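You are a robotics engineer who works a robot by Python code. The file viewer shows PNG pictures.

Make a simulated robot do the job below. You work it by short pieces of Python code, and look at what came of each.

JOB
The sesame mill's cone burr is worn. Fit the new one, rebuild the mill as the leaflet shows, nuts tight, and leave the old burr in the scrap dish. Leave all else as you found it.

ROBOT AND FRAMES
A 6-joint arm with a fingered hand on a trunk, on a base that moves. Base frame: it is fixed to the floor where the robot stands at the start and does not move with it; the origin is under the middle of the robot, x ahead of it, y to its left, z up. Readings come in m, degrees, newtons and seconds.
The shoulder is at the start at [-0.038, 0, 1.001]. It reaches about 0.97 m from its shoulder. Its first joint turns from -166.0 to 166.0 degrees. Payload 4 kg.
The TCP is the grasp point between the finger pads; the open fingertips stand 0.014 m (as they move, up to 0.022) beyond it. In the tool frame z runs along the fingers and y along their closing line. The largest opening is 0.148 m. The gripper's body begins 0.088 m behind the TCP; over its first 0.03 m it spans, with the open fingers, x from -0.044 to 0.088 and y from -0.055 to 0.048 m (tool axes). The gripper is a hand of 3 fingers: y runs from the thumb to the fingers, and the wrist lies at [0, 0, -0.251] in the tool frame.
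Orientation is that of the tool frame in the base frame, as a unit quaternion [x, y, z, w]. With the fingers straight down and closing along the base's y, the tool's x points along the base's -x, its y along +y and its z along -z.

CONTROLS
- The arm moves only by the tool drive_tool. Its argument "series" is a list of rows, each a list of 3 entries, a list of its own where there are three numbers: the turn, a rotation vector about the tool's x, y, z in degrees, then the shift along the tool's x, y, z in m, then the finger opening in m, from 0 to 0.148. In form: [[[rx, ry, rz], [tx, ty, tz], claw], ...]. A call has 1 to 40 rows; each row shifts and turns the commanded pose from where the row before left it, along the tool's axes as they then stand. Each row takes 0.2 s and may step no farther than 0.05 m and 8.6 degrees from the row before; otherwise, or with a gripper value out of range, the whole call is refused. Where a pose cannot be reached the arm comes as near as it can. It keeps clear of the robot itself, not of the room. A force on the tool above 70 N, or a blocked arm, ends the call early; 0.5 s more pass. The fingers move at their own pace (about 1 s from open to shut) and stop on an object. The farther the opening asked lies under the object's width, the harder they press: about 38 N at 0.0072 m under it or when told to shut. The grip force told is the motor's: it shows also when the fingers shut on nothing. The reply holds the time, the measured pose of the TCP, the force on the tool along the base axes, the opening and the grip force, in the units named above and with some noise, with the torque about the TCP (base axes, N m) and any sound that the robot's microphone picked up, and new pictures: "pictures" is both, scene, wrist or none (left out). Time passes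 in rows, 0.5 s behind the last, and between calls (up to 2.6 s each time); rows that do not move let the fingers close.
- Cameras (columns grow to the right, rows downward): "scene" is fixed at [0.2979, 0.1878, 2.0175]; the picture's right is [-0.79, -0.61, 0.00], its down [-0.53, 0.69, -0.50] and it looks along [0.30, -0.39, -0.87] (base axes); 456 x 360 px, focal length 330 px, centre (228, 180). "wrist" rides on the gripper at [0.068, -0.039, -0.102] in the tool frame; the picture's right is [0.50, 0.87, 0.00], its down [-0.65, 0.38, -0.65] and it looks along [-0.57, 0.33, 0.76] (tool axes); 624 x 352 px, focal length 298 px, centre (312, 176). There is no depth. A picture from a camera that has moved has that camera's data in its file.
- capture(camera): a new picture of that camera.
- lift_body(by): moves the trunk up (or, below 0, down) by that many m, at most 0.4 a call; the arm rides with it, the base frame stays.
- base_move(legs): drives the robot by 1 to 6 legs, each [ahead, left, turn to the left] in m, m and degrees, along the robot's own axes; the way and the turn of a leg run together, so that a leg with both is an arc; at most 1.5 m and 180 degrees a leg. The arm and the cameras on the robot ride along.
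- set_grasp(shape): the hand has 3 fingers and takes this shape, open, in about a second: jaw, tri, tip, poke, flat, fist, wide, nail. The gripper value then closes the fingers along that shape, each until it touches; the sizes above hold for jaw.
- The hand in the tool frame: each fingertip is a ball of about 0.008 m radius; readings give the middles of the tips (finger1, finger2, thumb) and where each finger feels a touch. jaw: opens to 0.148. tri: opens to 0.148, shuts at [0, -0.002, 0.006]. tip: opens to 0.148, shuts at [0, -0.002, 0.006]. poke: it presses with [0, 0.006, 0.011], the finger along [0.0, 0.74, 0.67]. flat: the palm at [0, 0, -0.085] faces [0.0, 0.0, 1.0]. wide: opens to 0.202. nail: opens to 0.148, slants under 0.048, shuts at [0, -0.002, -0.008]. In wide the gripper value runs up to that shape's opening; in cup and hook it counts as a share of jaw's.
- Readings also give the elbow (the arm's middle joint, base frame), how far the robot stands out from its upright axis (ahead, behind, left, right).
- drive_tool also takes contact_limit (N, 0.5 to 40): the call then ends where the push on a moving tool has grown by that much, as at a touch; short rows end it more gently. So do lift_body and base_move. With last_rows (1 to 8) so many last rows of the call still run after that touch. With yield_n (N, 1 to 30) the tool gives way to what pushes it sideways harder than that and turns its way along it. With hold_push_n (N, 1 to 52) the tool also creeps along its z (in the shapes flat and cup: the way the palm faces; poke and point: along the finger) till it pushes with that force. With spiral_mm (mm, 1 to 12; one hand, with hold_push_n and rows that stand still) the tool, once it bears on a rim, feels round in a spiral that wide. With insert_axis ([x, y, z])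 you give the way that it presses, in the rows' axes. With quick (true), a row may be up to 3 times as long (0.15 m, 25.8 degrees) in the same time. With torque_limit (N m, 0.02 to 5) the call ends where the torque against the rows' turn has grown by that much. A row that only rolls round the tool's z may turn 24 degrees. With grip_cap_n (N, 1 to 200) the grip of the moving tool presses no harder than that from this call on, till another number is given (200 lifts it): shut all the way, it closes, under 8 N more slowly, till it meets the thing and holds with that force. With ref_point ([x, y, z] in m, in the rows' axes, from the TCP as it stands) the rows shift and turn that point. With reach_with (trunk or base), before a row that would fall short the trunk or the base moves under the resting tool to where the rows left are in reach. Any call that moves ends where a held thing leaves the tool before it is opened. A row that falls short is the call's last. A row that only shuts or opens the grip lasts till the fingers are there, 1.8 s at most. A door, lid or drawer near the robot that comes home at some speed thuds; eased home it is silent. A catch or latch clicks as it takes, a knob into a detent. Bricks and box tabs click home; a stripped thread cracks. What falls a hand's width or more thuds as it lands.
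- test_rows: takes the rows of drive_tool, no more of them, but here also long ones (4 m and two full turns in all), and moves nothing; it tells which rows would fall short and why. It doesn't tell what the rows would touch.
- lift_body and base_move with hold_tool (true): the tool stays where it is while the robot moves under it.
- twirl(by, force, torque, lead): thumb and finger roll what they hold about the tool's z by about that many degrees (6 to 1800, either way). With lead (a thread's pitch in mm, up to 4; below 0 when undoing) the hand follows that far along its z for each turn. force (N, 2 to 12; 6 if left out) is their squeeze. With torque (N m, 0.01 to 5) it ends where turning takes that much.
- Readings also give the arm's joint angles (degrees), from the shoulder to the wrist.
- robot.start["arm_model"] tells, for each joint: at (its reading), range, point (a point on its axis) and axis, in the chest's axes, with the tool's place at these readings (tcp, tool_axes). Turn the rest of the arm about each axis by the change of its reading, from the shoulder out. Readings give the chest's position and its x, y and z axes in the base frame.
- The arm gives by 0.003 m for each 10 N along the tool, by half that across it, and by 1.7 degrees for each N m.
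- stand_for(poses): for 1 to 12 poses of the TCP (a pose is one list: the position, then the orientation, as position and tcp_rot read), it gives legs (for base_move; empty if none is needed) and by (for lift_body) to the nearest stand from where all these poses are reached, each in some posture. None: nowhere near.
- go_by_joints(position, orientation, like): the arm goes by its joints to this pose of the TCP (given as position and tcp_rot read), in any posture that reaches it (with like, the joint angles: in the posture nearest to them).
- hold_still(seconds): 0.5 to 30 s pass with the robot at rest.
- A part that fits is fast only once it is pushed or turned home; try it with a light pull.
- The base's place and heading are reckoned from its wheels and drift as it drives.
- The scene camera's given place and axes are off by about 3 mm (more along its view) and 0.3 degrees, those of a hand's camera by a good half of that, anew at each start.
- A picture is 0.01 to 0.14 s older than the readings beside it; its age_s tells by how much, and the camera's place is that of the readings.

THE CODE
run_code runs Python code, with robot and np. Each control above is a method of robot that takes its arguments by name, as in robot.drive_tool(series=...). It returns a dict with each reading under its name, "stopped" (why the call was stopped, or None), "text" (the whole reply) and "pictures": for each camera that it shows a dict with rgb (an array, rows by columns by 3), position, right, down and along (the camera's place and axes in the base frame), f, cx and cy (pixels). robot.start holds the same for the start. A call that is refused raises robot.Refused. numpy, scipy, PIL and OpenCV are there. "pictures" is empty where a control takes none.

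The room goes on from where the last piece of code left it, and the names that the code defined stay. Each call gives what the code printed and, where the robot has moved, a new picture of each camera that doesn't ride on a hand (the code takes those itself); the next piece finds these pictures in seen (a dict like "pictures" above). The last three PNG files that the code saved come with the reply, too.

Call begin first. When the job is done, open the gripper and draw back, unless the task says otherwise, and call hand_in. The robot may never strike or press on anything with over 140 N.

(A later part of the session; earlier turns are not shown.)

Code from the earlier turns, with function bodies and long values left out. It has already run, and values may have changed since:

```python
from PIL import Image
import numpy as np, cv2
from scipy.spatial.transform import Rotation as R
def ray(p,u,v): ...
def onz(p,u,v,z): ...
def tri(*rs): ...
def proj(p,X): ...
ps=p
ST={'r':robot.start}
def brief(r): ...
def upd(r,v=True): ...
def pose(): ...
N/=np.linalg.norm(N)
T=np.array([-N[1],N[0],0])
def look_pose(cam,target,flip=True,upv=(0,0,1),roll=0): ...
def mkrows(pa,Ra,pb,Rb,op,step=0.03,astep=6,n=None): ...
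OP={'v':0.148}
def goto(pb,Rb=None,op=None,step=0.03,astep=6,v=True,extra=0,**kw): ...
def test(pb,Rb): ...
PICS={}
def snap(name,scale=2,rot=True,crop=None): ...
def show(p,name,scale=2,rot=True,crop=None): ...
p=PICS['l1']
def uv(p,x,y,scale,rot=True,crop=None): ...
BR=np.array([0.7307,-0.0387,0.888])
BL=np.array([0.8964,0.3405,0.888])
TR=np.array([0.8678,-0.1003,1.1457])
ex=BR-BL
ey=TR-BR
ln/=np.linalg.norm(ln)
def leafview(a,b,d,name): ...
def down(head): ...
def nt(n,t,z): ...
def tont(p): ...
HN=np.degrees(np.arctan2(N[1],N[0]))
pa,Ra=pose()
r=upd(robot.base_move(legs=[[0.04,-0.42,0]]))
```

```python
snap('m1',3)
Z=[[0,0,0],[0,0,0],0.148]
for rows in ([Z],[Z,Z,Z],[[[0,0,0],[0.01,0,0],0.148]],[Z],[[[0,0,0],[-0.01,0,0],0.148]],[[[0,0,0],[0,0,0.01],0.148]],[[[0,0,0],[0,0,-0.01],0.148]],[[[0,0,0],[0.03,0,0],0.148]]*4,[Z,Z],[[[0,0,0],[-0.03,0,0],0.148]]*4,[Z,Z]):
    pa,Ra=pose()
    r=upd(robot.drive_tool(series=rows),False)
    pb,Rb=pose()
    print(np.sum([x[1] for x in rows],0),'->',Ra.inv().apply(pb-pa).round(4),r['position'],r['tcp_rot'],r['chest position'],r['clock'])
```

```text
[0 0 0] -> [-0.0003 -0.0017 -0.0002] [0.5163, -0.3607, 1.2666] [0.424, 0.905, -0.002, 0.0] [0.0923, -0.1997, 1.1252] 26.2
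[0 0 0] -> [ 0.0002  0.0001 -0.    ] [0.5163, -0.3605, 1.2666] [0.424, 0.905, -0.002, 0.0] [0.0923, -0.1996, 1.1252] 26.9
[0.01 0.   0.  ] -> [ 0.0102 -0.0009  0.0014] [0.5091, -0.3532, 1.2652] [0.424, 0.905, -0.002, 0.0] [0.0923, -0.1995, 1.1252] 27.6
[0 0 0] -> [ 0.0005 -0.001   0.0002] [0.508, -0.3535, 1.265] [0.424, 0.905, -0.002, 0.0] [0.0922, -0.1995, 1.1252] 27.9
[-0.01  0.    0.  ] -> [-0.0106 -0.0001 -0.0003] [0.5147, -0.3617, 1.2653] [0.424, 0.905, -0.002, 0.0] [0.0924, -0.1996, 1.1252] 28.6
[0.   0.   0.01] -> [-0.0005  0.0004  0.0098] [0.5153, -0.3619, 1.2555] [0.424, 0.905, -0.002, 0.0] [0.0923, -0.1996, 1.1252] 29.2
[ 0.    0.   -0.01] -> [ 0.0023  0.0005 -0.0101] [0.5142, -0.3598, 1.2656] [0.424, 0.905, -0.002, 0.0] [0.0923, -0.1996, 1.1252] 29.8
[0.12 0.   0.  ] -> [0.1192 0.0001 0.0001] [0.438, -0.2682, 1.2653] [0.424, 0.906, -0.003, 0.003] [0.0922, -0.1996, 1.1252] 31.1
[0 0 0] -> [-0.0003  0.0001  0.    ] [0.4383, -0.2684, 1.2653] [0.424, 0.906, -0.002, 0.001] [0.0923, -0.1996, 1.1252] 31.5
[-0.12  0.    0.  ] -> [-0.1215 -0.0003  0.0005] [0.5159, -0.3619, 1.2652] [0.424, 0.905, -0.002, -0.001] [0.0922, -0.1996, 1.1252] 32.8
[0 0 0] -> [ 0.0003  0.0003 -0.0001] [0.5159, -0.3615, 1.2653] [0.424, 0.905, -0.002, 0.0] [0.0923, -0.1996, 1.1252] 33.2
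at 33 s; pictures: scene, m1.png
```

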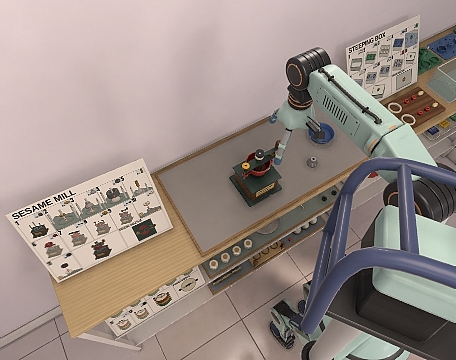

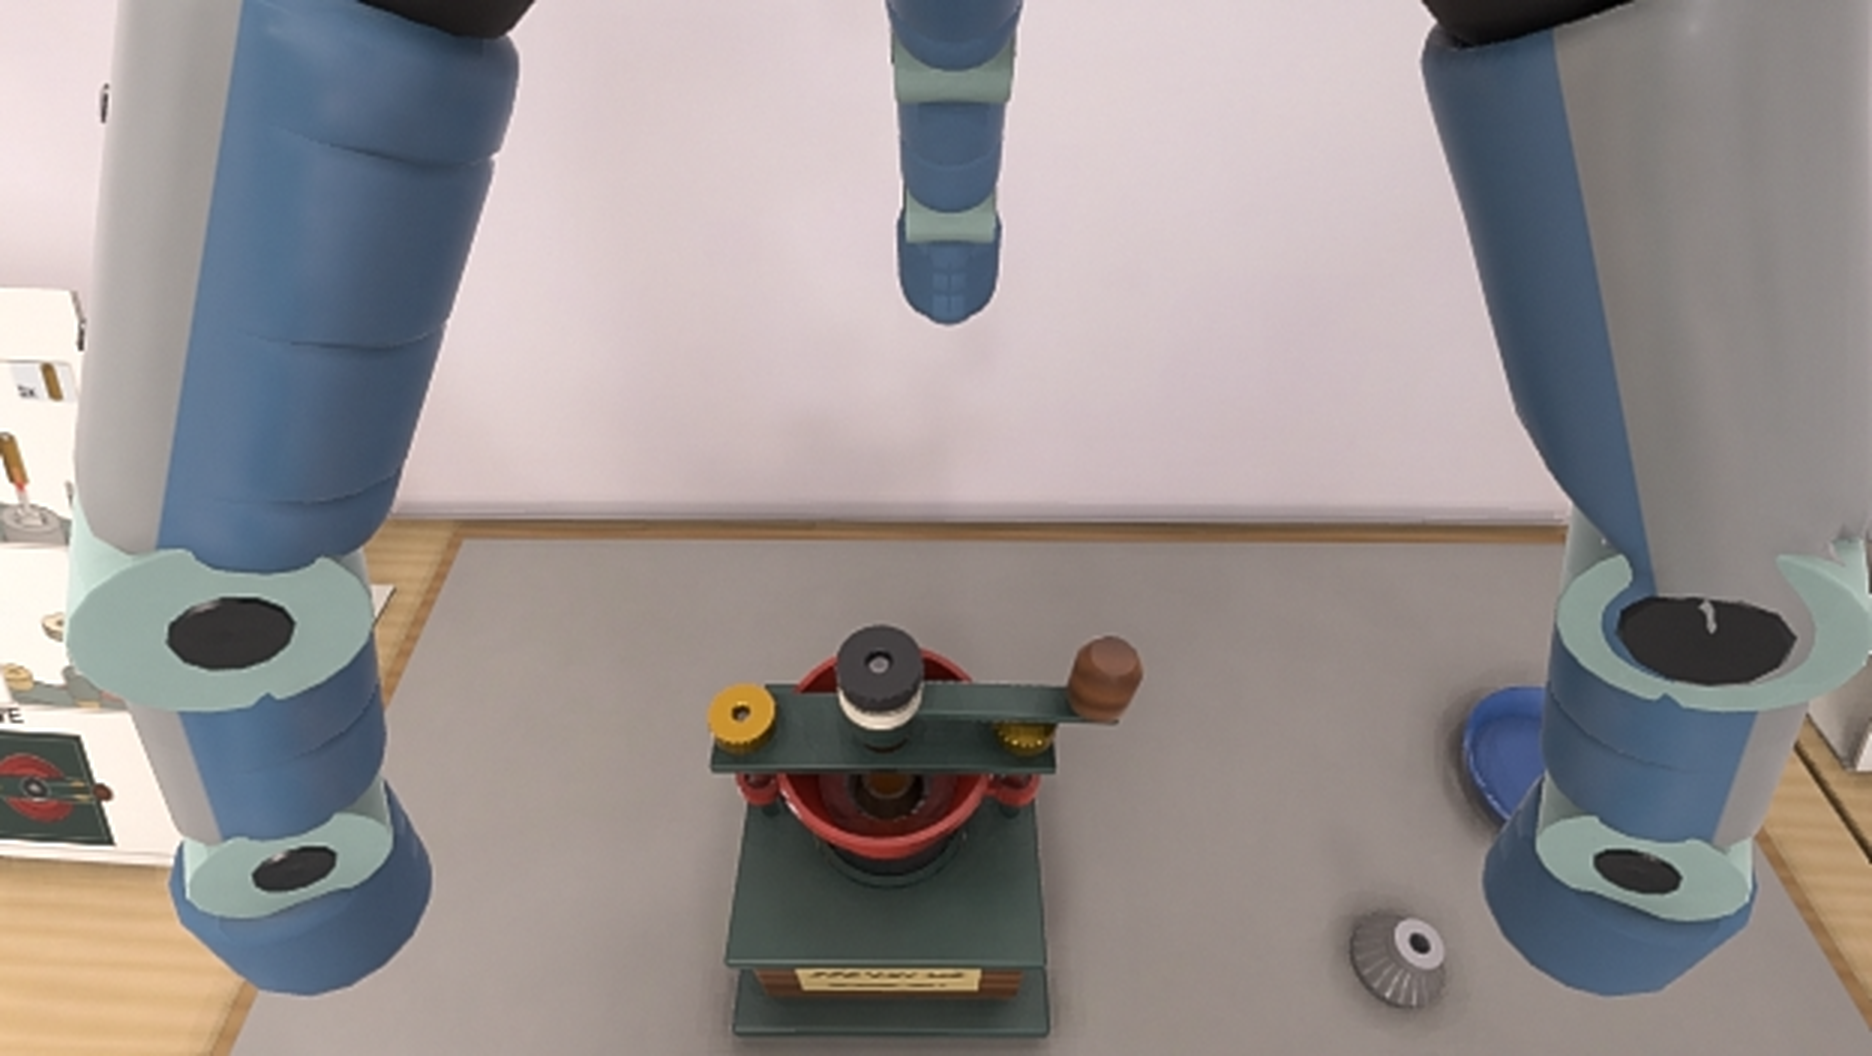

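```python
p=PICS['m1']
for n,a,b in [('top',(879,664),(1038,613)),('nutL',(741,713),(983,661)),('knob',(1110,655),(1117,570)),('burr',(1419,943),(1254,635)),('baseFL',(733,1030),(1003,823)),('topFL',(727,962),(1004,766))]:
    x,e=tri(ray(p,*uv(p,*a,3)),ray(ps,b[0]/4,b[1]/4));print(n,x,tont(x),e)
```

```text
top [ 0.5994 -0.3691  1.1079] [ 0.6909 -0.1352  1.1079] [0.0034, 0.0034]
nutL [ 0.6188 -0.3209  1.0731] [ 0.6921 -0.0832  1.0731] [0.0027, 0.0027]
knob [ 0.5672 -0.4362  1.124 ] [ 0.6843 -0.2093  1.124 ] [0.004, 0.004]
burr [ 0.4852 -0.6248  0.8689] [ 0.6737 -0.4147  0.8689] [0.0041, 0.0041]
baseFL [ 0.558  -0.2783  0.9055] [ 0.6202 -0.0647  0.9055] [0.005, 0.005]
topFL [ 0.567  -0.2902  0.9841] [ 0.6328 -0.0726  0.9841] [0.0003, 0.0003]
at 33 s; pictures: none, as the robot has not moved
```

```python
AX=np.array([0.5994,-0.3691,0])
READ={}
def snap(name,scale=2,rot=True,crop=None,save=True):
    p=robot.capture(camera='wrist')['pictures']['wrist']; PICS[name]=p; READ[name]=ST['r']
    if save: show(p,name,scale,rot,crop)
    return p
def at(xy,z): return np.array([xy[0],xy[1],z])
for i,h in enumerate([60,150,-30,-120]):
    goto(at(AX,1.185),down(HN+h),extra=3,astep=8)
    snap(f'a{i}',4,crop=(162,100,462,352))
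```

```text
clock=34.8 | position=[0.599, -0.3695, 1.1874] | contact_force=[-0.1, 0.3, -0.3] | ft_torque=[-0.03, 0.0, 0.0] | gripper_width=0.1481 | grip_force=0.1 | stopped= None
  err mm [-0.4 -0.4  2.4] deg 0.16 J [-1.1, 11.0, 0.0, 81.4, 0.0, 79.7, -57.7]
clock=37.9 | position=[0.6007, -0.3683, 1.1827] | contact_force=[0.4, -0.9, -0.2] | ft_torque=[-0.03, 0.0, 0.02] | gripper_width=0.1481 | grip_force=0.1 | stopped= None
  err mm [ 1.3  0.8 -2.3] deg 0.39 J [-1.4, 11.1, 0.0, 81.8, -0.4, 79.2, -147.6]
clock=39.1 | position=[0.5999, -0.3677, 1.1847] | contact_force=[0.2, 0.2, 0.5] | ft_torque=[-0.02, 0.01, 0.03] | gripper_width=0.1481 | grip_force=0.1 | stopped= None
  err mm [ 0.5  1.4 -0.3] deg 154.51 J [-1.5, 11.1, 0.0, 81.7, -0.4, 79.2, -172.7]
clock=39.4 | position=[0.5999, -0.3677, 1.1846] | contact_force=[0.3, 0.4, 0.6] | ft_torque=[-0.01, 0.01, -0.03] | gripper_width=0.1481 | grip_force=0.0 | stopped= None
  err mm [ 0.5  1.4 -0.4] deg 64.61 J [-1.5, 11.1, 0.0, 81.7, -0.4, 79.2, -172.6]
at 39 s; pictures: scene, a1.png, a2.png, a3.png
```

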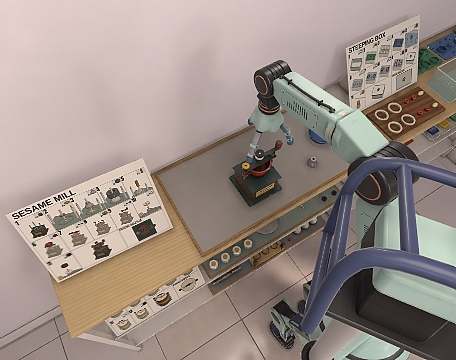

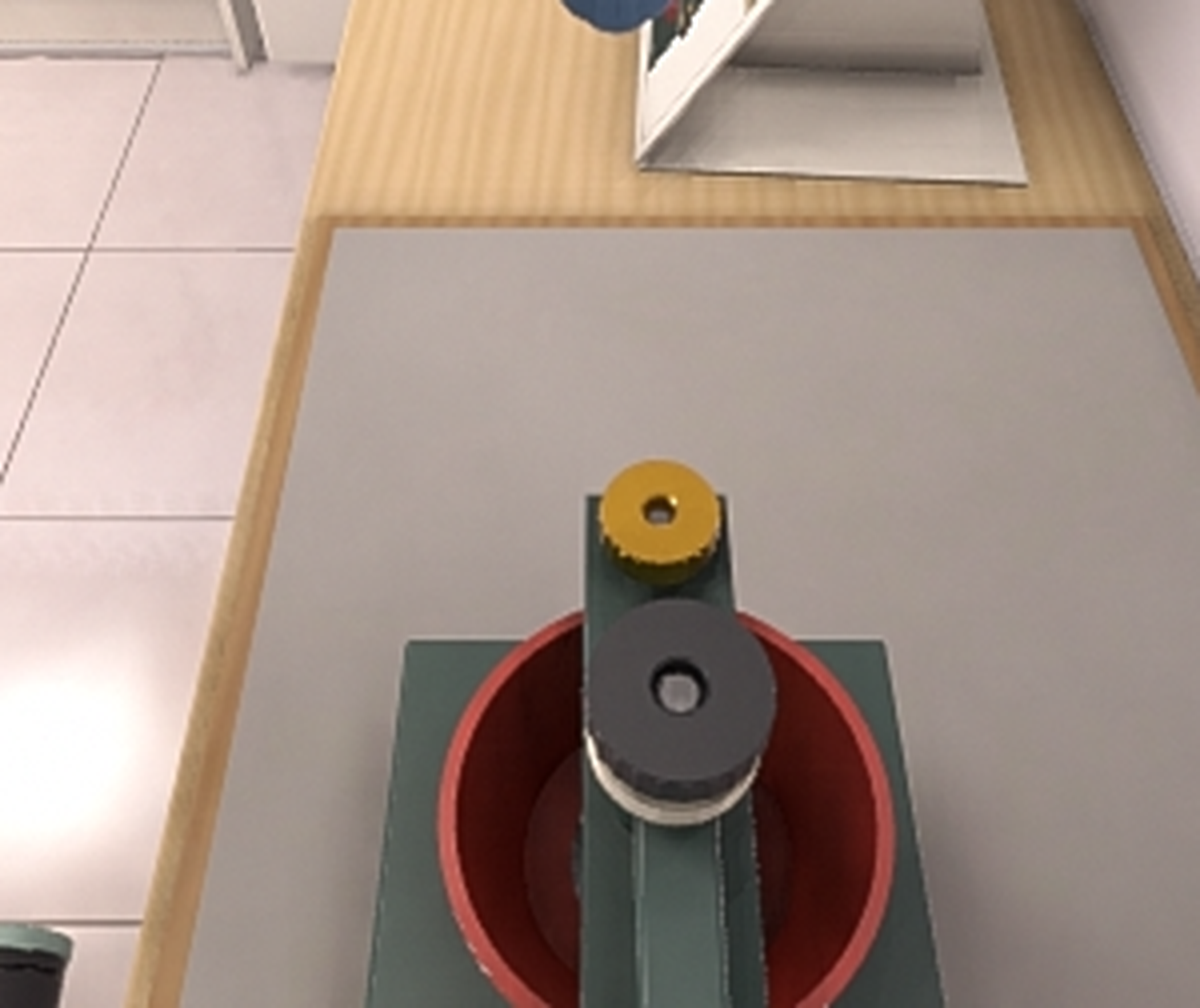

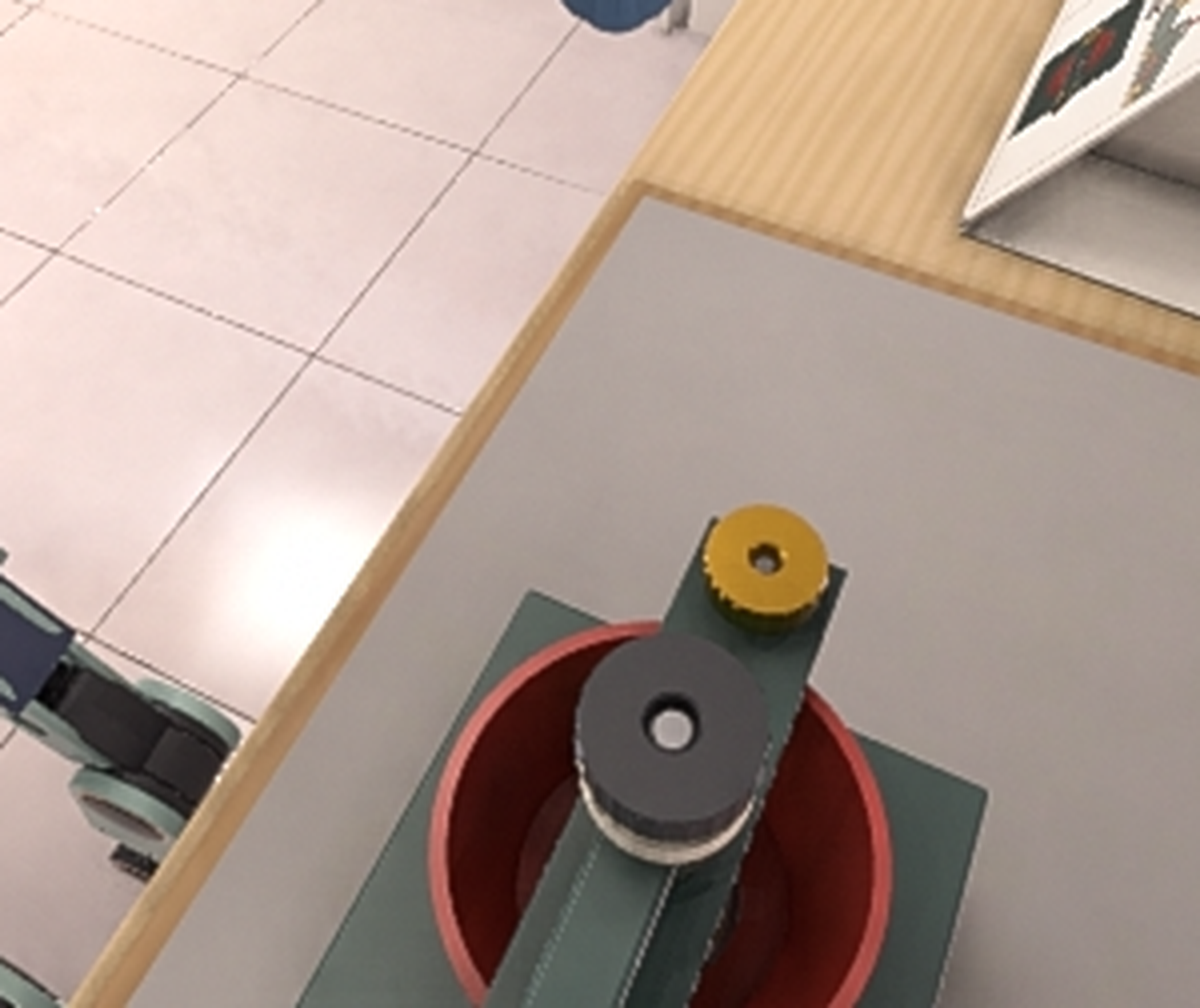

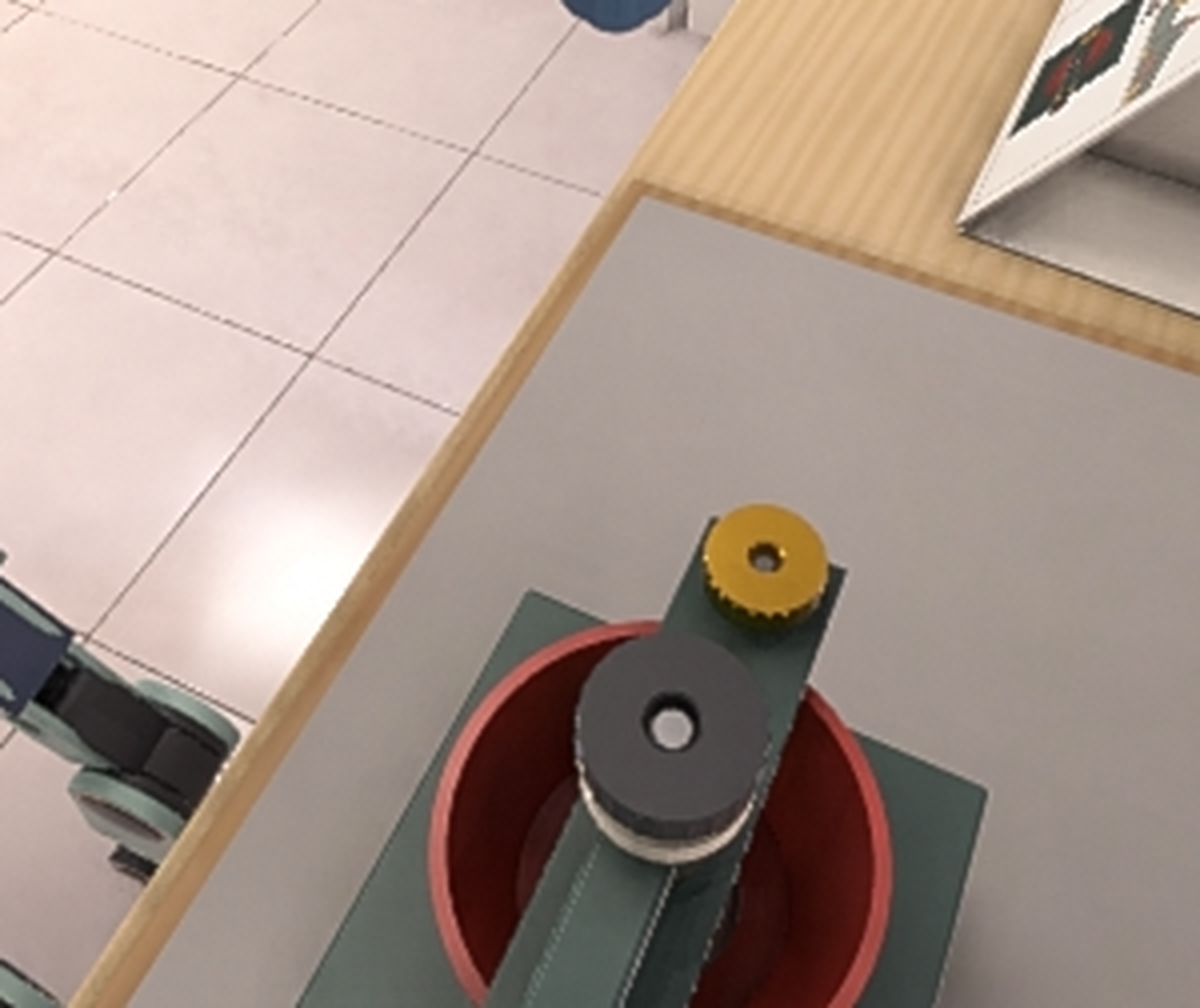

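```python
print(ST['r']['text'])
def head():
    y=pose()[1].apply([0,1,0]); h=np.degrees(np.arctan2(y[1],y[0]))-HN
    j=ST['r']['joint angles']; est=-j[6]-j[0]+1.4
    return h+360*np.round((est-h)/360)
def D(h): return down(HN+h)
def mv(pb,h=None,op=None,step=0.03,astep=8,fine=0,v=True,extra=1,tol=0.0005,**kw):
    pb=np.array(pb,float)
    if op is None: op=OP['v']
    OP['v']=op
    pa,Ra=pose(); h0=head()
    if h is None: h=ST.get('h',h0)
    ST['h']=h
    n=max(1,int(np.ceil(np.linalg.norm(pb-pa)/step-1e-9)),int(np.ceil(abs(h-h0)/astep-1e-9)))
    tilt=(D(h0).inv()*Ra).as_rotvec()
    Rs=[D(h0+(h-h0)*i/n)*R.from_rotvec(tilt*(1-i/n)) for i in range(n+1)]
    rows=[[np.degrees((Rs[i].inv()*Rs[i+1]).as_rotvec()).tolist(),Rs[i].inv().apply((pb-pa)/n).tolist(),float(op)] for i in range(n)]
    rows+=[[[0,0,0],[0,0,0],float(op)]]*extra
    while rows:
        r=upd(robot.drive_tool(series=rows[:40],**kw),False); rows=rows[40:]
        if r['stopped']: break
    for k in range(fine):
        if r['stopped']: break
        p,Rr=pose()
        if np.linalg.norm(p-pb)<tol and np.degrees((Rr.inv()*D(h)).magnitude())<0.3: break
        r=upd(robot.drive_tool(series=mkrows(p,Rr,pb,D(h),op)+[[[0,0,0],[0,0,0],float(op)]]*2,**kw),False)
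    if v:
        brief(r); p,Rr=pose(); print('  err mm',np.round((p-pb)*1000,1),'deg',round(np.degrees((Rr.inv()*D(h)).magnitude()),2),'J',r['joint angles'])
    return r
print(head())
for i,h in [(4,60),(2,-30),(3,-120)]:
    mv(at(AX,1.185),h,fine=3,extra=3)
    snap(f'a{i}',4,crop=(162,100,462,352))
```

```text
clock: 39.4
position: [0.5999, -0.3677, 1.1846]
tcp_rot: [-0.536, 0.844, -0.002, -0.001]
contact_force: [0.3, 0.4, 0.6]
ft_torque: [-0.01, 0.01, -0.03]
gripper_width: 0.1481
grip_force: 0.0
shape: jaw
fingertips: [[0.071, 0.0419, 0.0061], [-0.0716, 0.041, 0.0064], [-0.0008, -0.0823, 0.0062]]
joint angles: [-1.5, 11.1, 0.0, 81.7, -0.4, 79.2, -172.6]
elbow: [0.2722, -0.2626, 1.4605]
out of reach, approached as far as the arm can: row 1 (row 1: joint 6 at its end (1 is at the shoulder); short by 0.001 m and 7.0 degrees)
joints allow a turn about the tool's z of: [340.0, 0.0]
trunk travel left (down, up): [-0.27, 0.047]
robot x, y, heading: [0.1444, -0.2172, -19.2]
stands out: [0.57, 0.281, 0.363, 0.26]
chest position: [0.0923, -0.1995, 1.1252]
chest axes: [[0.9342, -0.3292, -0.1373], [0.3324, 0.9431, 0.0], [0.1295, -0.0456, 0.9905]]
175.3931982346913
clock=45.2 | position=[0.5992, -0.3691, 1.1845] | contact_force=[0.7, 0.3, 0.6] | ft_torque=[-0.03, 0.01, 0.03] | gripper_width=0.1481 | grip_force=0.1 | stopped= None
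  err mm [-0.2  0.  -0.5] deg 0.22 J [-1.1, 10.9, 0.0, 82.0, 0.0, 79.1, -57.8]
clock=50.8 | position=[0.5997, -0.3703, 1.1845] | contact_force=[-0.6, 0.5, -0.1] | ft_torque=[0.01, 0.01, -0.01] | gripper_width=0.1481 | grip_force=0.1 | stopped= None
  err mm [ 0.3 -1.2 -0.5] deg 0.21 J [-0.9, 11.0, 0.0, 81.6, 0.1, 79.4, 31.7]
clock=56.1 | position=[0.5988, -0.3685, 1.1853] | contact_force=[-0.2, 0.5, 0.4] | ft_torque=[0.01, 0.0, 0.02] | gripper_width=0.1481 | grip_force=0.1 | stopped= None
  err mm [-0.6  0.6  0.3] deg 0.26 J [-1.3, 11.0, 0.0, 81.6, -0.5, 79.6, 122.7]
at 56 s; pictures: scene, a4.png, a2.png, a3.png
```

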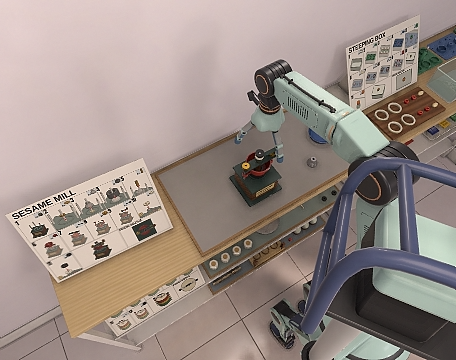

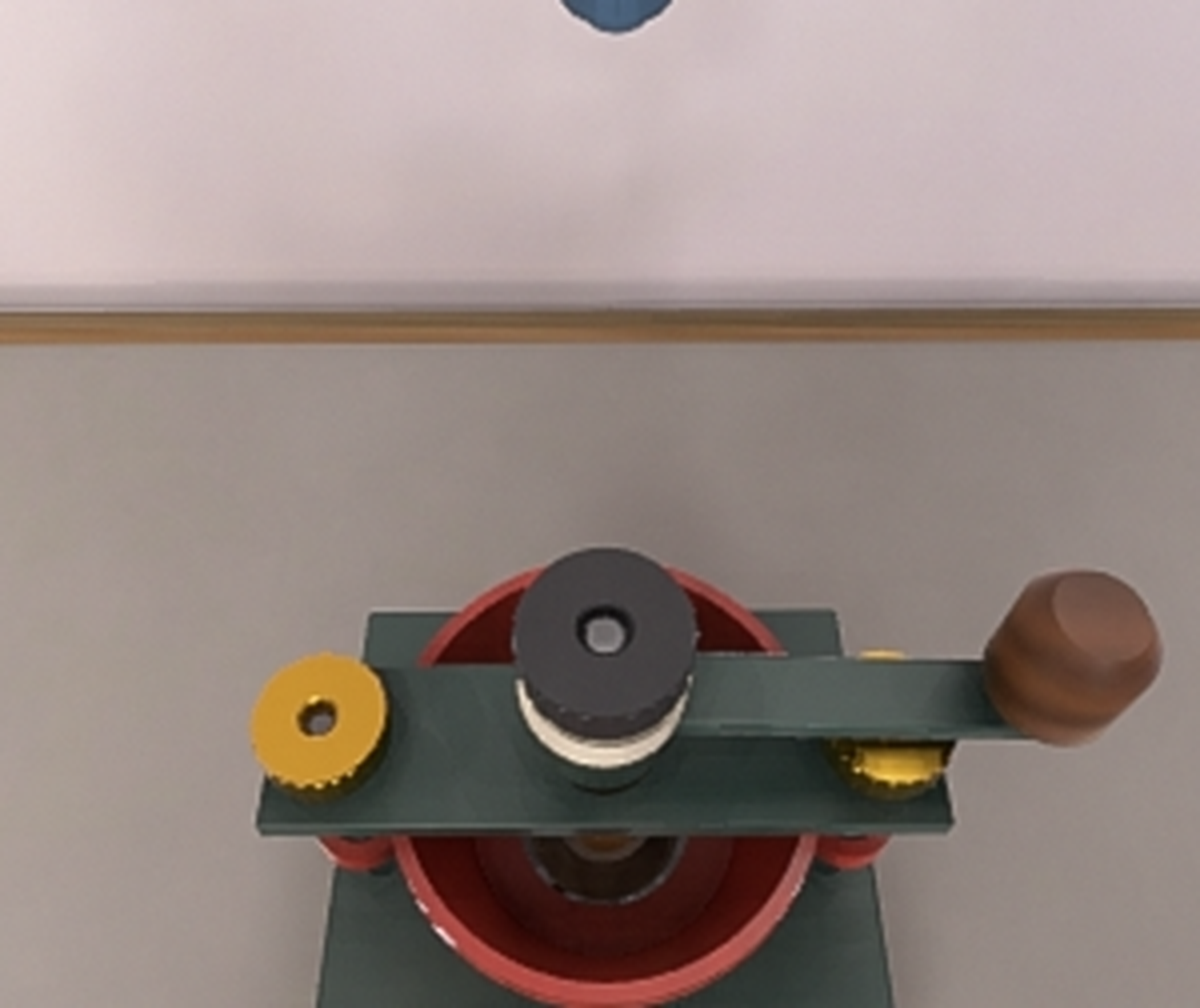

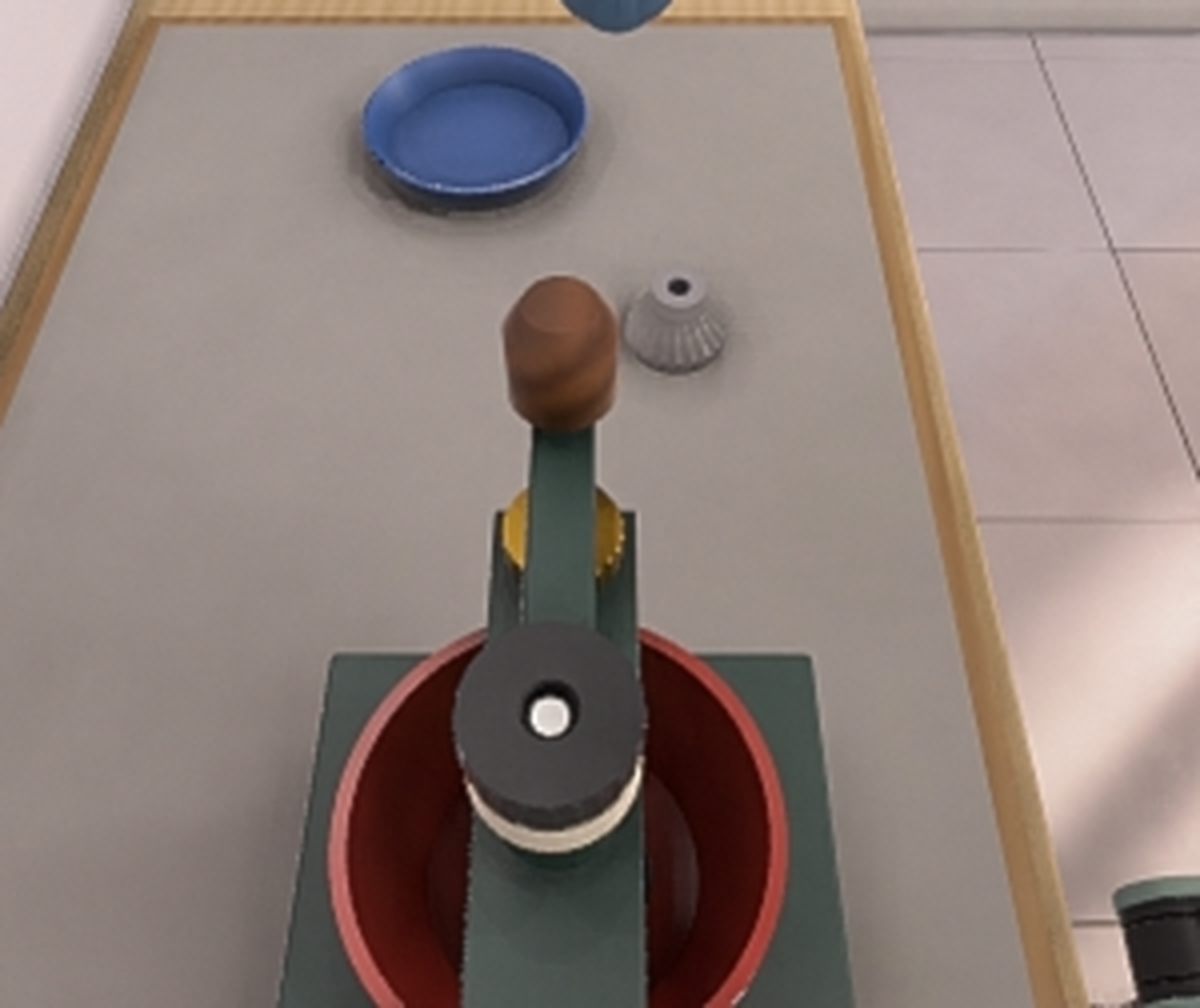

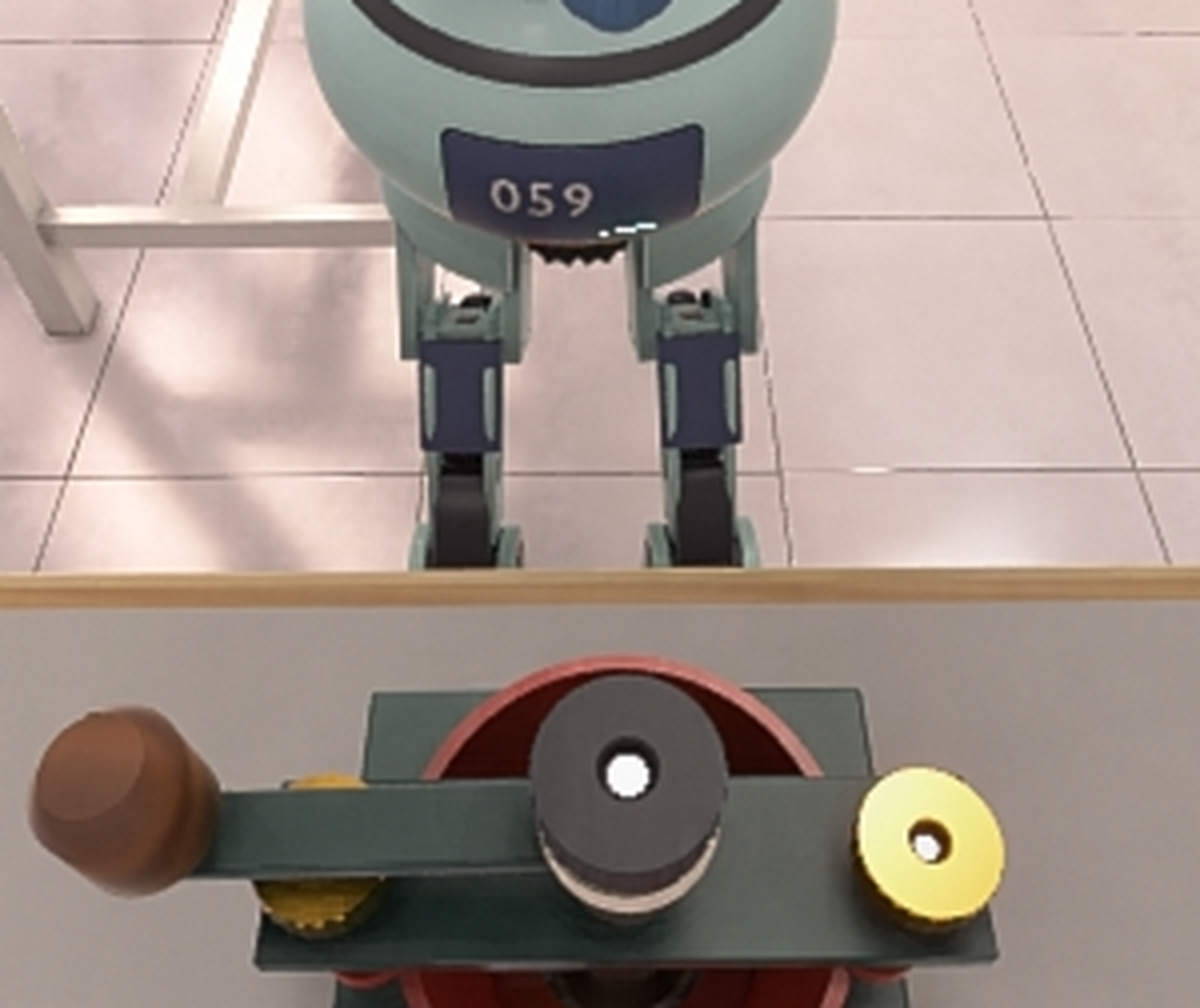

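```python
from scipy.optimize import least_squares
C4=(162,100)
def o4(n,x,y): return (n,)+uv(PICS[n],x,y,4,True,C4)
def o3(n,x,y): return (n,)+uv(PICS[n],x,y,3,True,None)
OBS={
'top':[o4('a1',679,686),o4('a4',604,630),o4('a2',549,708),o4('a3',629,767),o3('m1',879,663)],
'nutL':[o4('a1',659,509),o4('a4',317,717),o4('a3',929,841),o3('m1',741,713)],
'pBL':[o4('a1',884,641),o4('a4',370,612)],
'pFL':[o4('a1',407,642),o4('a3',860,689),o3('m1',727,962)],
'pBR':[o4('a4',835,610),o4('a2',332,655)],
'pFR':[o4('a2',810,656),o4('a3',373,692),o3('m1',1045,963)],
'bLF':[o4('a1',586,496),o4('a4',257,824),o3('m1',711,767)],
'bLB':[o4('a1',726,496),o4('a3',998,955)],
'bRF':[o4('a4',954,820),o4('a2',635,512),o4('a3',286,782),o3('m1',1055,767)],
'bRB':[o4('a2',496,512),o4('a3',254,960)],
'knob':[o4('a4',1103,612),o4('a2',559,305),o4('a3',92,765)],
'burr':[o4('a2',679,287),o3('m1',1419,943)],
}
CAL=np.zeros(6)
def cam(p,c=None):
    if isinstance(p,str): p=PICS[p]
    if c is None: c=CAL
    M=np.stack([p['right'],p['down'],p['along']],1)
    M2=M@R.from_rotvec(c[3:6]).as_matrix()
    q=dict(p); q['position']=p['position']+M@c[:3]; q['right'],q['down'],q['along']=M2.T
    return q
def BA(OBS):
    names=list(OBS)
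    X0=np.array([tri(*[ray(cam(n),u,v) for n,u,v in OBS[k]])[0] for k in names])
    def f(x):
        c=x[:6];X=x[6:].reshape(-1,3);res=[c[:3]/0.0017,c[3:]/np.radians(0.17)]
        cams={}
        for k,Xi in zip(names,X):
            for n,u,v in OBS[k]:
                if n not in cams: cams[n]=cam(n,c)
                res.append((proj(cams[n],Xi)-[u,v])/0.5)
        return np.concatenate(res)
    s=least_squares(f,np.r_[CAL,X0.ravel()],x_scale=0.001)
    cov=np.linalg.inv(s.jac.T@s.jac)
    print('cal mm',s.x[:3]*1000,'deg',np.degrees(s.x[3:6]),'sd',np.sqrt(np.diag(cov))[:3]*1000,'rms px',np.sqrt(np.mean(s.fun[6:]**2))*0.5)
    return s.x[:6],dict(zip(names,s.x[6:].reshape(-1,3)))
c,P=BA(OBS)
for k in P: print(k,P[k],tont(P[k]),tont(P[k]-P['top']))
```

```text
cal mm [ 2.6771 -0.8993 -0.8975] deg [-0.3308 -0.1458  0.1469] sd [0.3322 1.2017 1.3389] rms px 0.39118415369695075
top [ 0.6096 -0.3711  1.1014] [ 0.7011 -0.1335  1.1014] [0. 0. 0.]
nutL [ 0.6286 -0.3204  1.0655] [ 0.7011 -0.0792  1.0655] [ 0.      0.0542 -0.0358]
pBL [ 0.694  -0.3331  0.9791] [ 0.7668 -0.0682  0.9791] [ 0.0657  0.0653 -0.1223]
pFL [ 0.5714 -0.2876  0.9795] [ 0.636  -0.0687  0.9795] [-0.065   0.0648 -0.1219]
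pBR [ 0.6484 -0.4562  0.9766] [ 0.7673 -0.1995  0.9766] [ 0.0662 -0.066  -0.1247]
pFR [ 0.5259 -0.4092  0.9789] [ 0.6361 -0.1985  0.9789] [-0.065  -0.065  -0.1225]
bLF [ 0.6179 -0.3041  1.053 ] [ 0.6853 -0.0678  1.053 ] [-0.0157  0.0656 -0.0484]
bLB [ 0.6475 -0.3161  1.0552] [ 0.7173 -0.0686  1.0552] [ 0.0162  0.0648 -0.0461]
bRF [ 0.5718 -0.4275  1.0525] [ 0.6855 -0.1995  1.0525] [-0.0156 -0.066  -0.0488]
bRB [ 0.6008 -0.4388  1.0514] [ 0.7166 -0.2     1.0514] [ 0.0155 -0.0665 -0.0499]
knob [ 0.581  -0.4484  1.1053] [ 0.7015 -0.2159  1.1053] [ 0.0004 -0.0824  0.004 ]
burr [ 0.485  -0.5895  0.9237] [ 0.6611 -0.3817  0.9237] [-0.04   -0.2482 -0.1776]
at 56 s; pictures: none, as the robot has not moved
```

```python
CAL=c.copy(); AX=np.array([0.6096,-0.3711,0])
mv(at(AX,1.22),60)
def grip(op,n=1,v=True,**kw):
    OP['v']=op
    r=upd(robot.drive_tool(series=[[[0,0,0],[0,0,0],float(op)]]*n,**kw),False)
    if v: print('op',op,'w',r['gripper_width'],'F',r['grip_force'],r['fingertips'],r['contact_force'],r['stopped'],[l for l in r['text'].split('\n') if 'touch' in l or 'sound' in l or 'feel' in l])
    return r
ims=[]
for sh in ['jaw','tri','tip','nail']:
    r=upd(robot.set_grasp(shape=sh),False); print(sh,r['gripper_width'],r['fingertips'])
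    row=[]
    for op in [0.1,0.06,0.04,0.02,0.0]:
        grip(op,2)
        if op in(0.04,0.0): row.append(np.rot90(snap(f'h_{sh}_{op}',save=False)['rgb'],2))
    ims.append(np.hstack(row))
    grip(0.1,v=False)
Image.fromarray(np.vstack(ims)).save('hands.png')
```

```text
clock=61.1 | position=[0.6116, -0.3716, 1.2189] | contact_force=[0.3, 0.3, 0.1] | ft_torque=[0.0, 0.0, 0.02] | gripper_width=0.1481 | grip_force=0.0 | stopped= None
  err mm [ 2.  -0.5 -1.1] deg 0.44 J [-1.1, 12.8, 0.0, 73.4, 0.2, 85.7, -58.0]
jaw 0.1481 [[0.071, 0.0419, 0.0061], [-0.0716, 0.041, 0.0064], [-0.0008, -0.0823, 0.0062]]
op 0.1 w 0.0974 F 0.1 [[0.0494, 0.0291, 0.0057], [-0.0501, 0.0286, 0.0057], [0.0, -0.058, 0.0063]] [-0.3, -0.2, 0.0] None []
op 0.06 w 0.0582 F 0.1 [[0.0318, 0.019, 0.0063], [-0.0323, 0.0189, 0.0055], [-0.0001, -0.0367, 0.0061]] [1.6, -0.3, -0.9] None []
op 0.04 w 0.0396 F 0.0 [[0.0234, 0.0125, 0.0052], [-0.0231, 0.0128, 0.0052], [0.0002, -0.0273, 0.005]] [-0.1, 0.2, -0.6] None []
op 0.02 w 0.0193 F 0.0 [[0.0133, 0.0073, 0.0053], [-0.0131, 0.0069, 0.0052], [0.0005, -0.0165, 0.0048]] [-0.4, -0.6, -0.4] None []
op 0.0 w 0.0 F 37.3 [[0.0049, 0.0038, 0.0062], [-0.0052, 0.0028, 0.006], [-0.0003, -0.005, 0.0046]] [-0.4, -0.5, 0.3] None []
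tri 0.145 [[0.071, 0.0405, 0.0065], [-0.0707, 0.0413, 0.0058], [-0.0001, -0.0815, 0.0058]]
op 0.1 w 0.0988 F 0.0 [[0.0487, 0.0294, 0.0067], [-0.0501, 0.0289, 0.0064], [-0.0004, -0.0578, 0.0057]] [0.0, 0.0, 0.7] None []
op 0.06 w 0.0592 F 0.1 [[0.032, 0.0195, 0.0061], [-0.0321, 0.0191, 0.0053], [-0.0001, -0.0378, 0.0062]] [0.1, -0.7, 0.8] None []
op 0.04 w 0.0396 F 0.0 [[0.0249, 0.0145, 0.0054], [-0.0246, 0.0145, 0.0054], [-0.0002, -0.028, 0.0057]] [0.4, 0.5, -0.4] None []
op 0.02 w 0.0191 F 0.1 [[0.0161, 0.0092, 0.006], [-0.0142, 0.0088, 0.0059], [-0.0001, -0.018, 0.0066]] [0.3, 0.2, -0.2] None []
op 0.0 w 0.0001 F 37.9 [[0.005, 0.0035, 0.0061], [-0.005, 0.0037, 0.0063], [-0.0005, -0.0036, 0.005]] [0.7, 0.6, 0.2] None []
tip 0.1471 [[0.0708, 0.0409, 0.0055], [-0.0708, 0.0404, 0.0058], [0.0005, -0.0822, 0.0067]]
op 0.1 w 0.099 F 0.2 [[0.0499, 0.0288, 0.0063], [-0.0497, 0.029, 0.0058], [-0.0003, -0.0589, 0.006]] [0.3, 0.3, 0.2] None []
op 0.06 w 0.0592 F 0.0 [[0.0314, 0.0183, 0.0071], [-0.0318, 0.0184, 0.0063], [0.0, -0.037, 0.0062]] [0.8, 0.5, 0.5] None []
op 0.04 w 0.0368 F 0.1 [[0.0193, 0.0112, 0.0057], [-0.0193, 0.0119, 0.0049], [-0.0003, -0.0256, 0.0053]] [0.9, 0.3, -0.3] None []
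op 0.02 w 0.0192 F 0.0 [[0.0153, 0.0093, 0.006], [-0.0159, 0.0081, 0.0057], [-0.0009, -0.0178, 0.0067]] [-0.1, -0.5, -0.5] None []
op 0.0 w 0.0 F 37.6 [[0.0046, 0.0034, 0.0049], [-0.0042, 0.0031, 0.0056], [0.0007, -0.0043, 0.005]] [0.3, -0.4, 0.4] None []
nail 0.1469 [[0.071, 0.0411, 0.0062], [-0.0708, 0.0411, 0.0052], [-0.0002, -0.0818, 0.0057]]
op 0.1 w 0.0986 F 0.0 [[0.0496, 0.0273, 0.0058], [-0.0508, 0.0294, 0.0069], [0.0, -0.0583, 0.0066]] [0.4, 0.1, 1.1] None []
op 0.06 w 0.0569 F 0.0 [[0.0322, 0.0176, -0.0006], [-0.0317, 0.018, -0.0008], [-0.0007, -0.038, -0.0006]] [0.0, 0.2, 0.2] None []
op 0.04 w 0.0393 F 0.1 [[0.0241, 0.0141, -0.0081], [-0.0241, 0.0137, -0.0076], [0.0001, -0.0279, -0.0081]] [-0.2, 0.0, 0.1] None []
op 0.02 w 0.0187 F 0.0 [[0.0137, 0.0085, -0.0084], [-0.0141, 0.0077, -0.0093], [0.0005, -0.0172, -0.0079]] [-0.1, -0.1, -0.2] None []
op 0.0 w 0.0001 F 38.2 [[0.0055, 0.0027, -0.0093], [-0.0046, 0.0041, -0.0083], [0.0004, -0.0046, -0.0084]] [-0.2, -0.1, 0.8] None []
at 99 s; pictures: scene, hands.png
```

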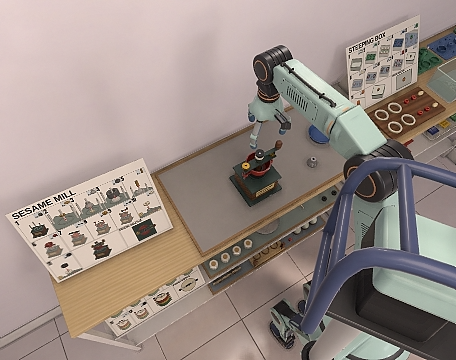

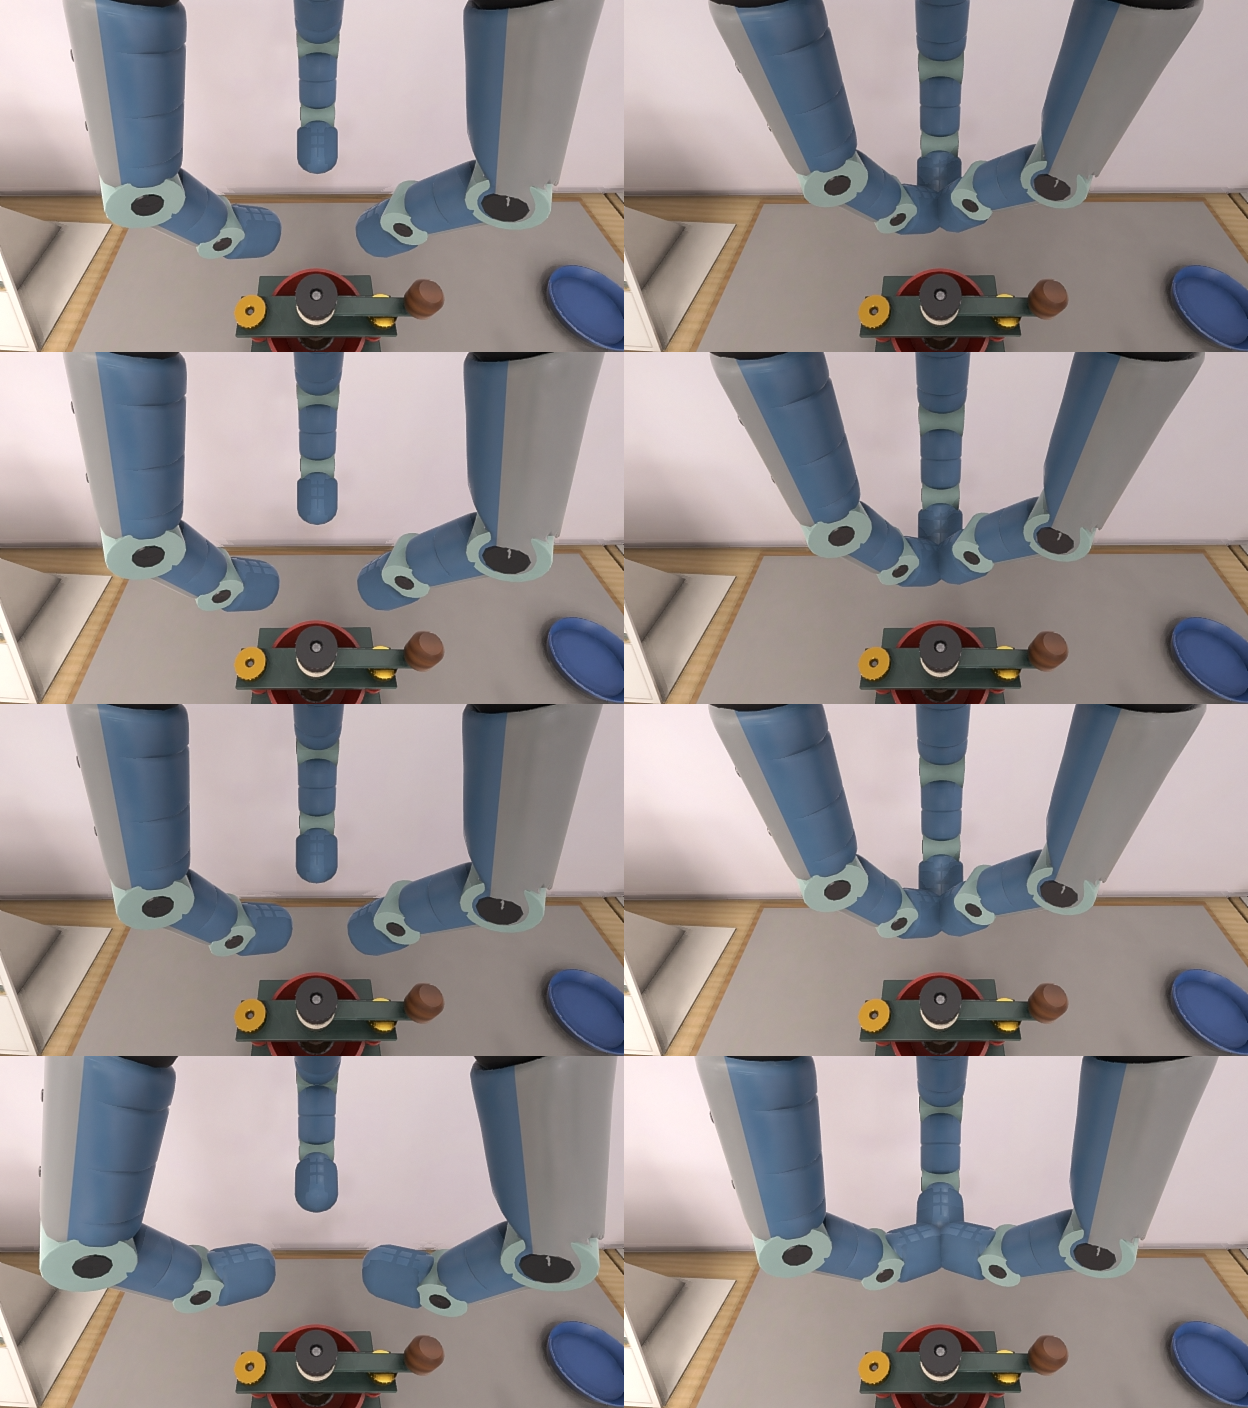

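```python
r=upd(robot.set_grasp(shape='jaw'),False); OP['v']=0.148
tg=at(AX,1.075)
for az,d,el in [(0,0.22,10),(40,0.22,10),(-40,0.22,10),(60,0.22,10)]:
    dv=np.cos(np.radians(az))*N+np.sin(np.radians(az))*T
    cp=tg-dv*d+np.array([0,0,d*np.tan(np.radians(el))])
    pb,Rb=look_pose(cp,tg+np.array([0,0,0.02]))
    print(az,tont(pb)); test(pb,Rb)
```

```text
0 [ 0.6085 -0.1337  1.0958]
would fall short: row 6 (row 6: the arm can't take that pose from this posture; short by 0.005 m and 2.0 degrees; another posture of the arm reaches the last pose; with reach_with the robot looks for a place from which the rows are in reach)
fingertips at the last pose, as now bent (base frame): [[0.523, -0.264, 1.063], [0.58, -0.361, 1.149], [0.474, -0.396, 1.064]]
40 [ 0.6303 -0.1932  1.0958]
would fall short: row 8 (row 8: joint 6 at its end (1 is at the shoulder); short by 0.004 m and 1.0 degrees; another posture of the arm reaches the last pose; with reach_with the robot looks for a place from which the rows are in reach)
fingertips at the last pose, as now bent (base frame): [[0.474, -0.344, 1.063], [0.58, -0.381, 1.149], [0.521, -0.477, 1.064]]
-40 [ 0.63   -0.0741  1.0958]
every row is in reach
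fingertips at the last pose, as now bent (base frame): [[0.612, -0.234, 1.062], [0.594, -0.345, 1.149], [0.489, -0.304, 1.063]]
60 [ 0.655  -0.2138  1.0958]
would fall short: row 10 (row 10: joint 6 at its end (1 is at the shoulder); short by 0.013 m and 6.0 degrees; another posture of the arm reaches the last pose; with reach_with the robot looks for a place from which the rows are in reach)
fingertips at the last pose, as now bent (base frame): [[0.472, -0.391, 1.063], [0.585, -0.39, 1.149], [0.562, -0.5, 1.064]]
at 100 s; pictures: scene
```

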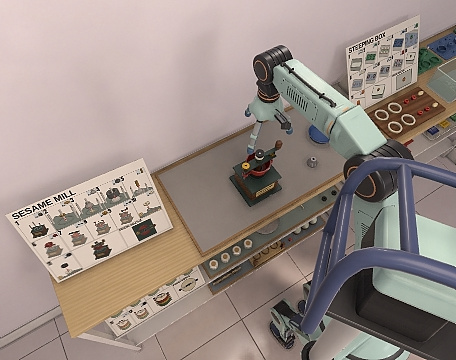

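```python
def sideview(name,az,d,zc,pitch,yawoff=0,scale=4,crop=(130,60,494,352)):
    dv=np.cos(np.radians(az))*N+np.sin(np.radians(az))*T
    cp=at(AX,zc)-dv*d
    a2=az+yawoff; lv=np.cos(np.radians(a2))*N+np.sin(np.radians(a2))*T
    pb,Rb=look_pose(cp,cp+lv*np.cos(np.radians(pitch))-np.array([0,0,np.sin(np.radians(pitch))]))
    print('tips',[tont(pb+Rb.apply(t)-AX).round(3) for t in ST['r']['fingertips']])
    return pb,Rb
pb,Rb=sideview('x',-15,0.24,1.11,18)
test(pb+[0,0,0.15],Rb)
```

```text
tips [array([-0.128,  0.108,  1.037]), array([-0.045,  0.012,  1.101]), array([-0.165, -0.029,  1.038])]
every row is in reach
fingertips at the last pose, as now bent (base frame): [[0.526, -0.225, 1.187], [0.57, -0.344, 1.251], [0.444, -0.34, 1.188]]
at 100 s; pictures: scene
```

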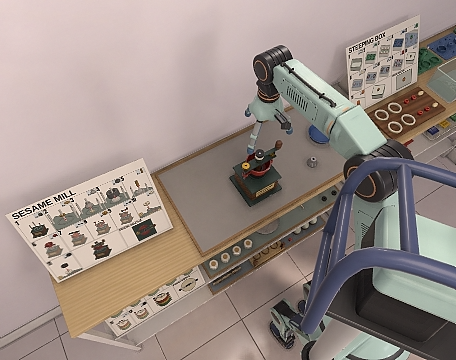

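```python
pb,Rb=sideview('x',-22,0.25,1.10,8)
pa,Ra=pose()
rows=mkrows(pa,Ra,pb+[0,0,0.13],Rb,0.148)+mkrows(pb+[0,0,0.13],Rb,pb,Rb,0.148)
t=robot.test_rows(series=rows);print(t['text'])
if 'every row' in t['text']:
    goto(pb+[0,0,0.13],Rb); goto(pb,Rb,extra=3,contact_limit=8)
    snap('s1',5,crop=(180,100,444,352))
```

```text
tips [array([-0.113,  0.122,  1.043]), array([-0.053,  0.021,  1.124]), array([-0.166, -0.009,  1.044])]
every row is in reach
fingertips at the last pose, as now bent (base frame): [[0.545, -0.217, 1.043], [0.565, -0.332, 1.125], [0.45, -0.321, 1.044]]
clock=101.6 | position=[0.5149, -0.2859, 1.2058] | contact_force=[-1.1, -0.2, 0.2] | ft_torque=[0.02, -0.03, 0.0] | gripper_width=0.1477 | grip_force=0.1 | stopped= None
  err mm [-3.3  1.7  0.7] deg 0.46 J [-31.4, -21.7, 0.0, 127.8, -49.8, 50.8, 20.4]
clock=107.6 | position=[0.5202, -0.2868, 1.0747] | contact_force=[-0.8, 0.2, 0.0] | ft_torque=[0.0, 0.0, -0.03] | gripper_width=0.1477 | grip_force=0.1 | stopped= None
  err mm [ 2.   0.8 -0.4] deg 0.36 J [-28.6, -9.6, 0.0, 140.7, -72.5, 36.0, 50.0]
at 108 s; pictures: scene, s1.png
```

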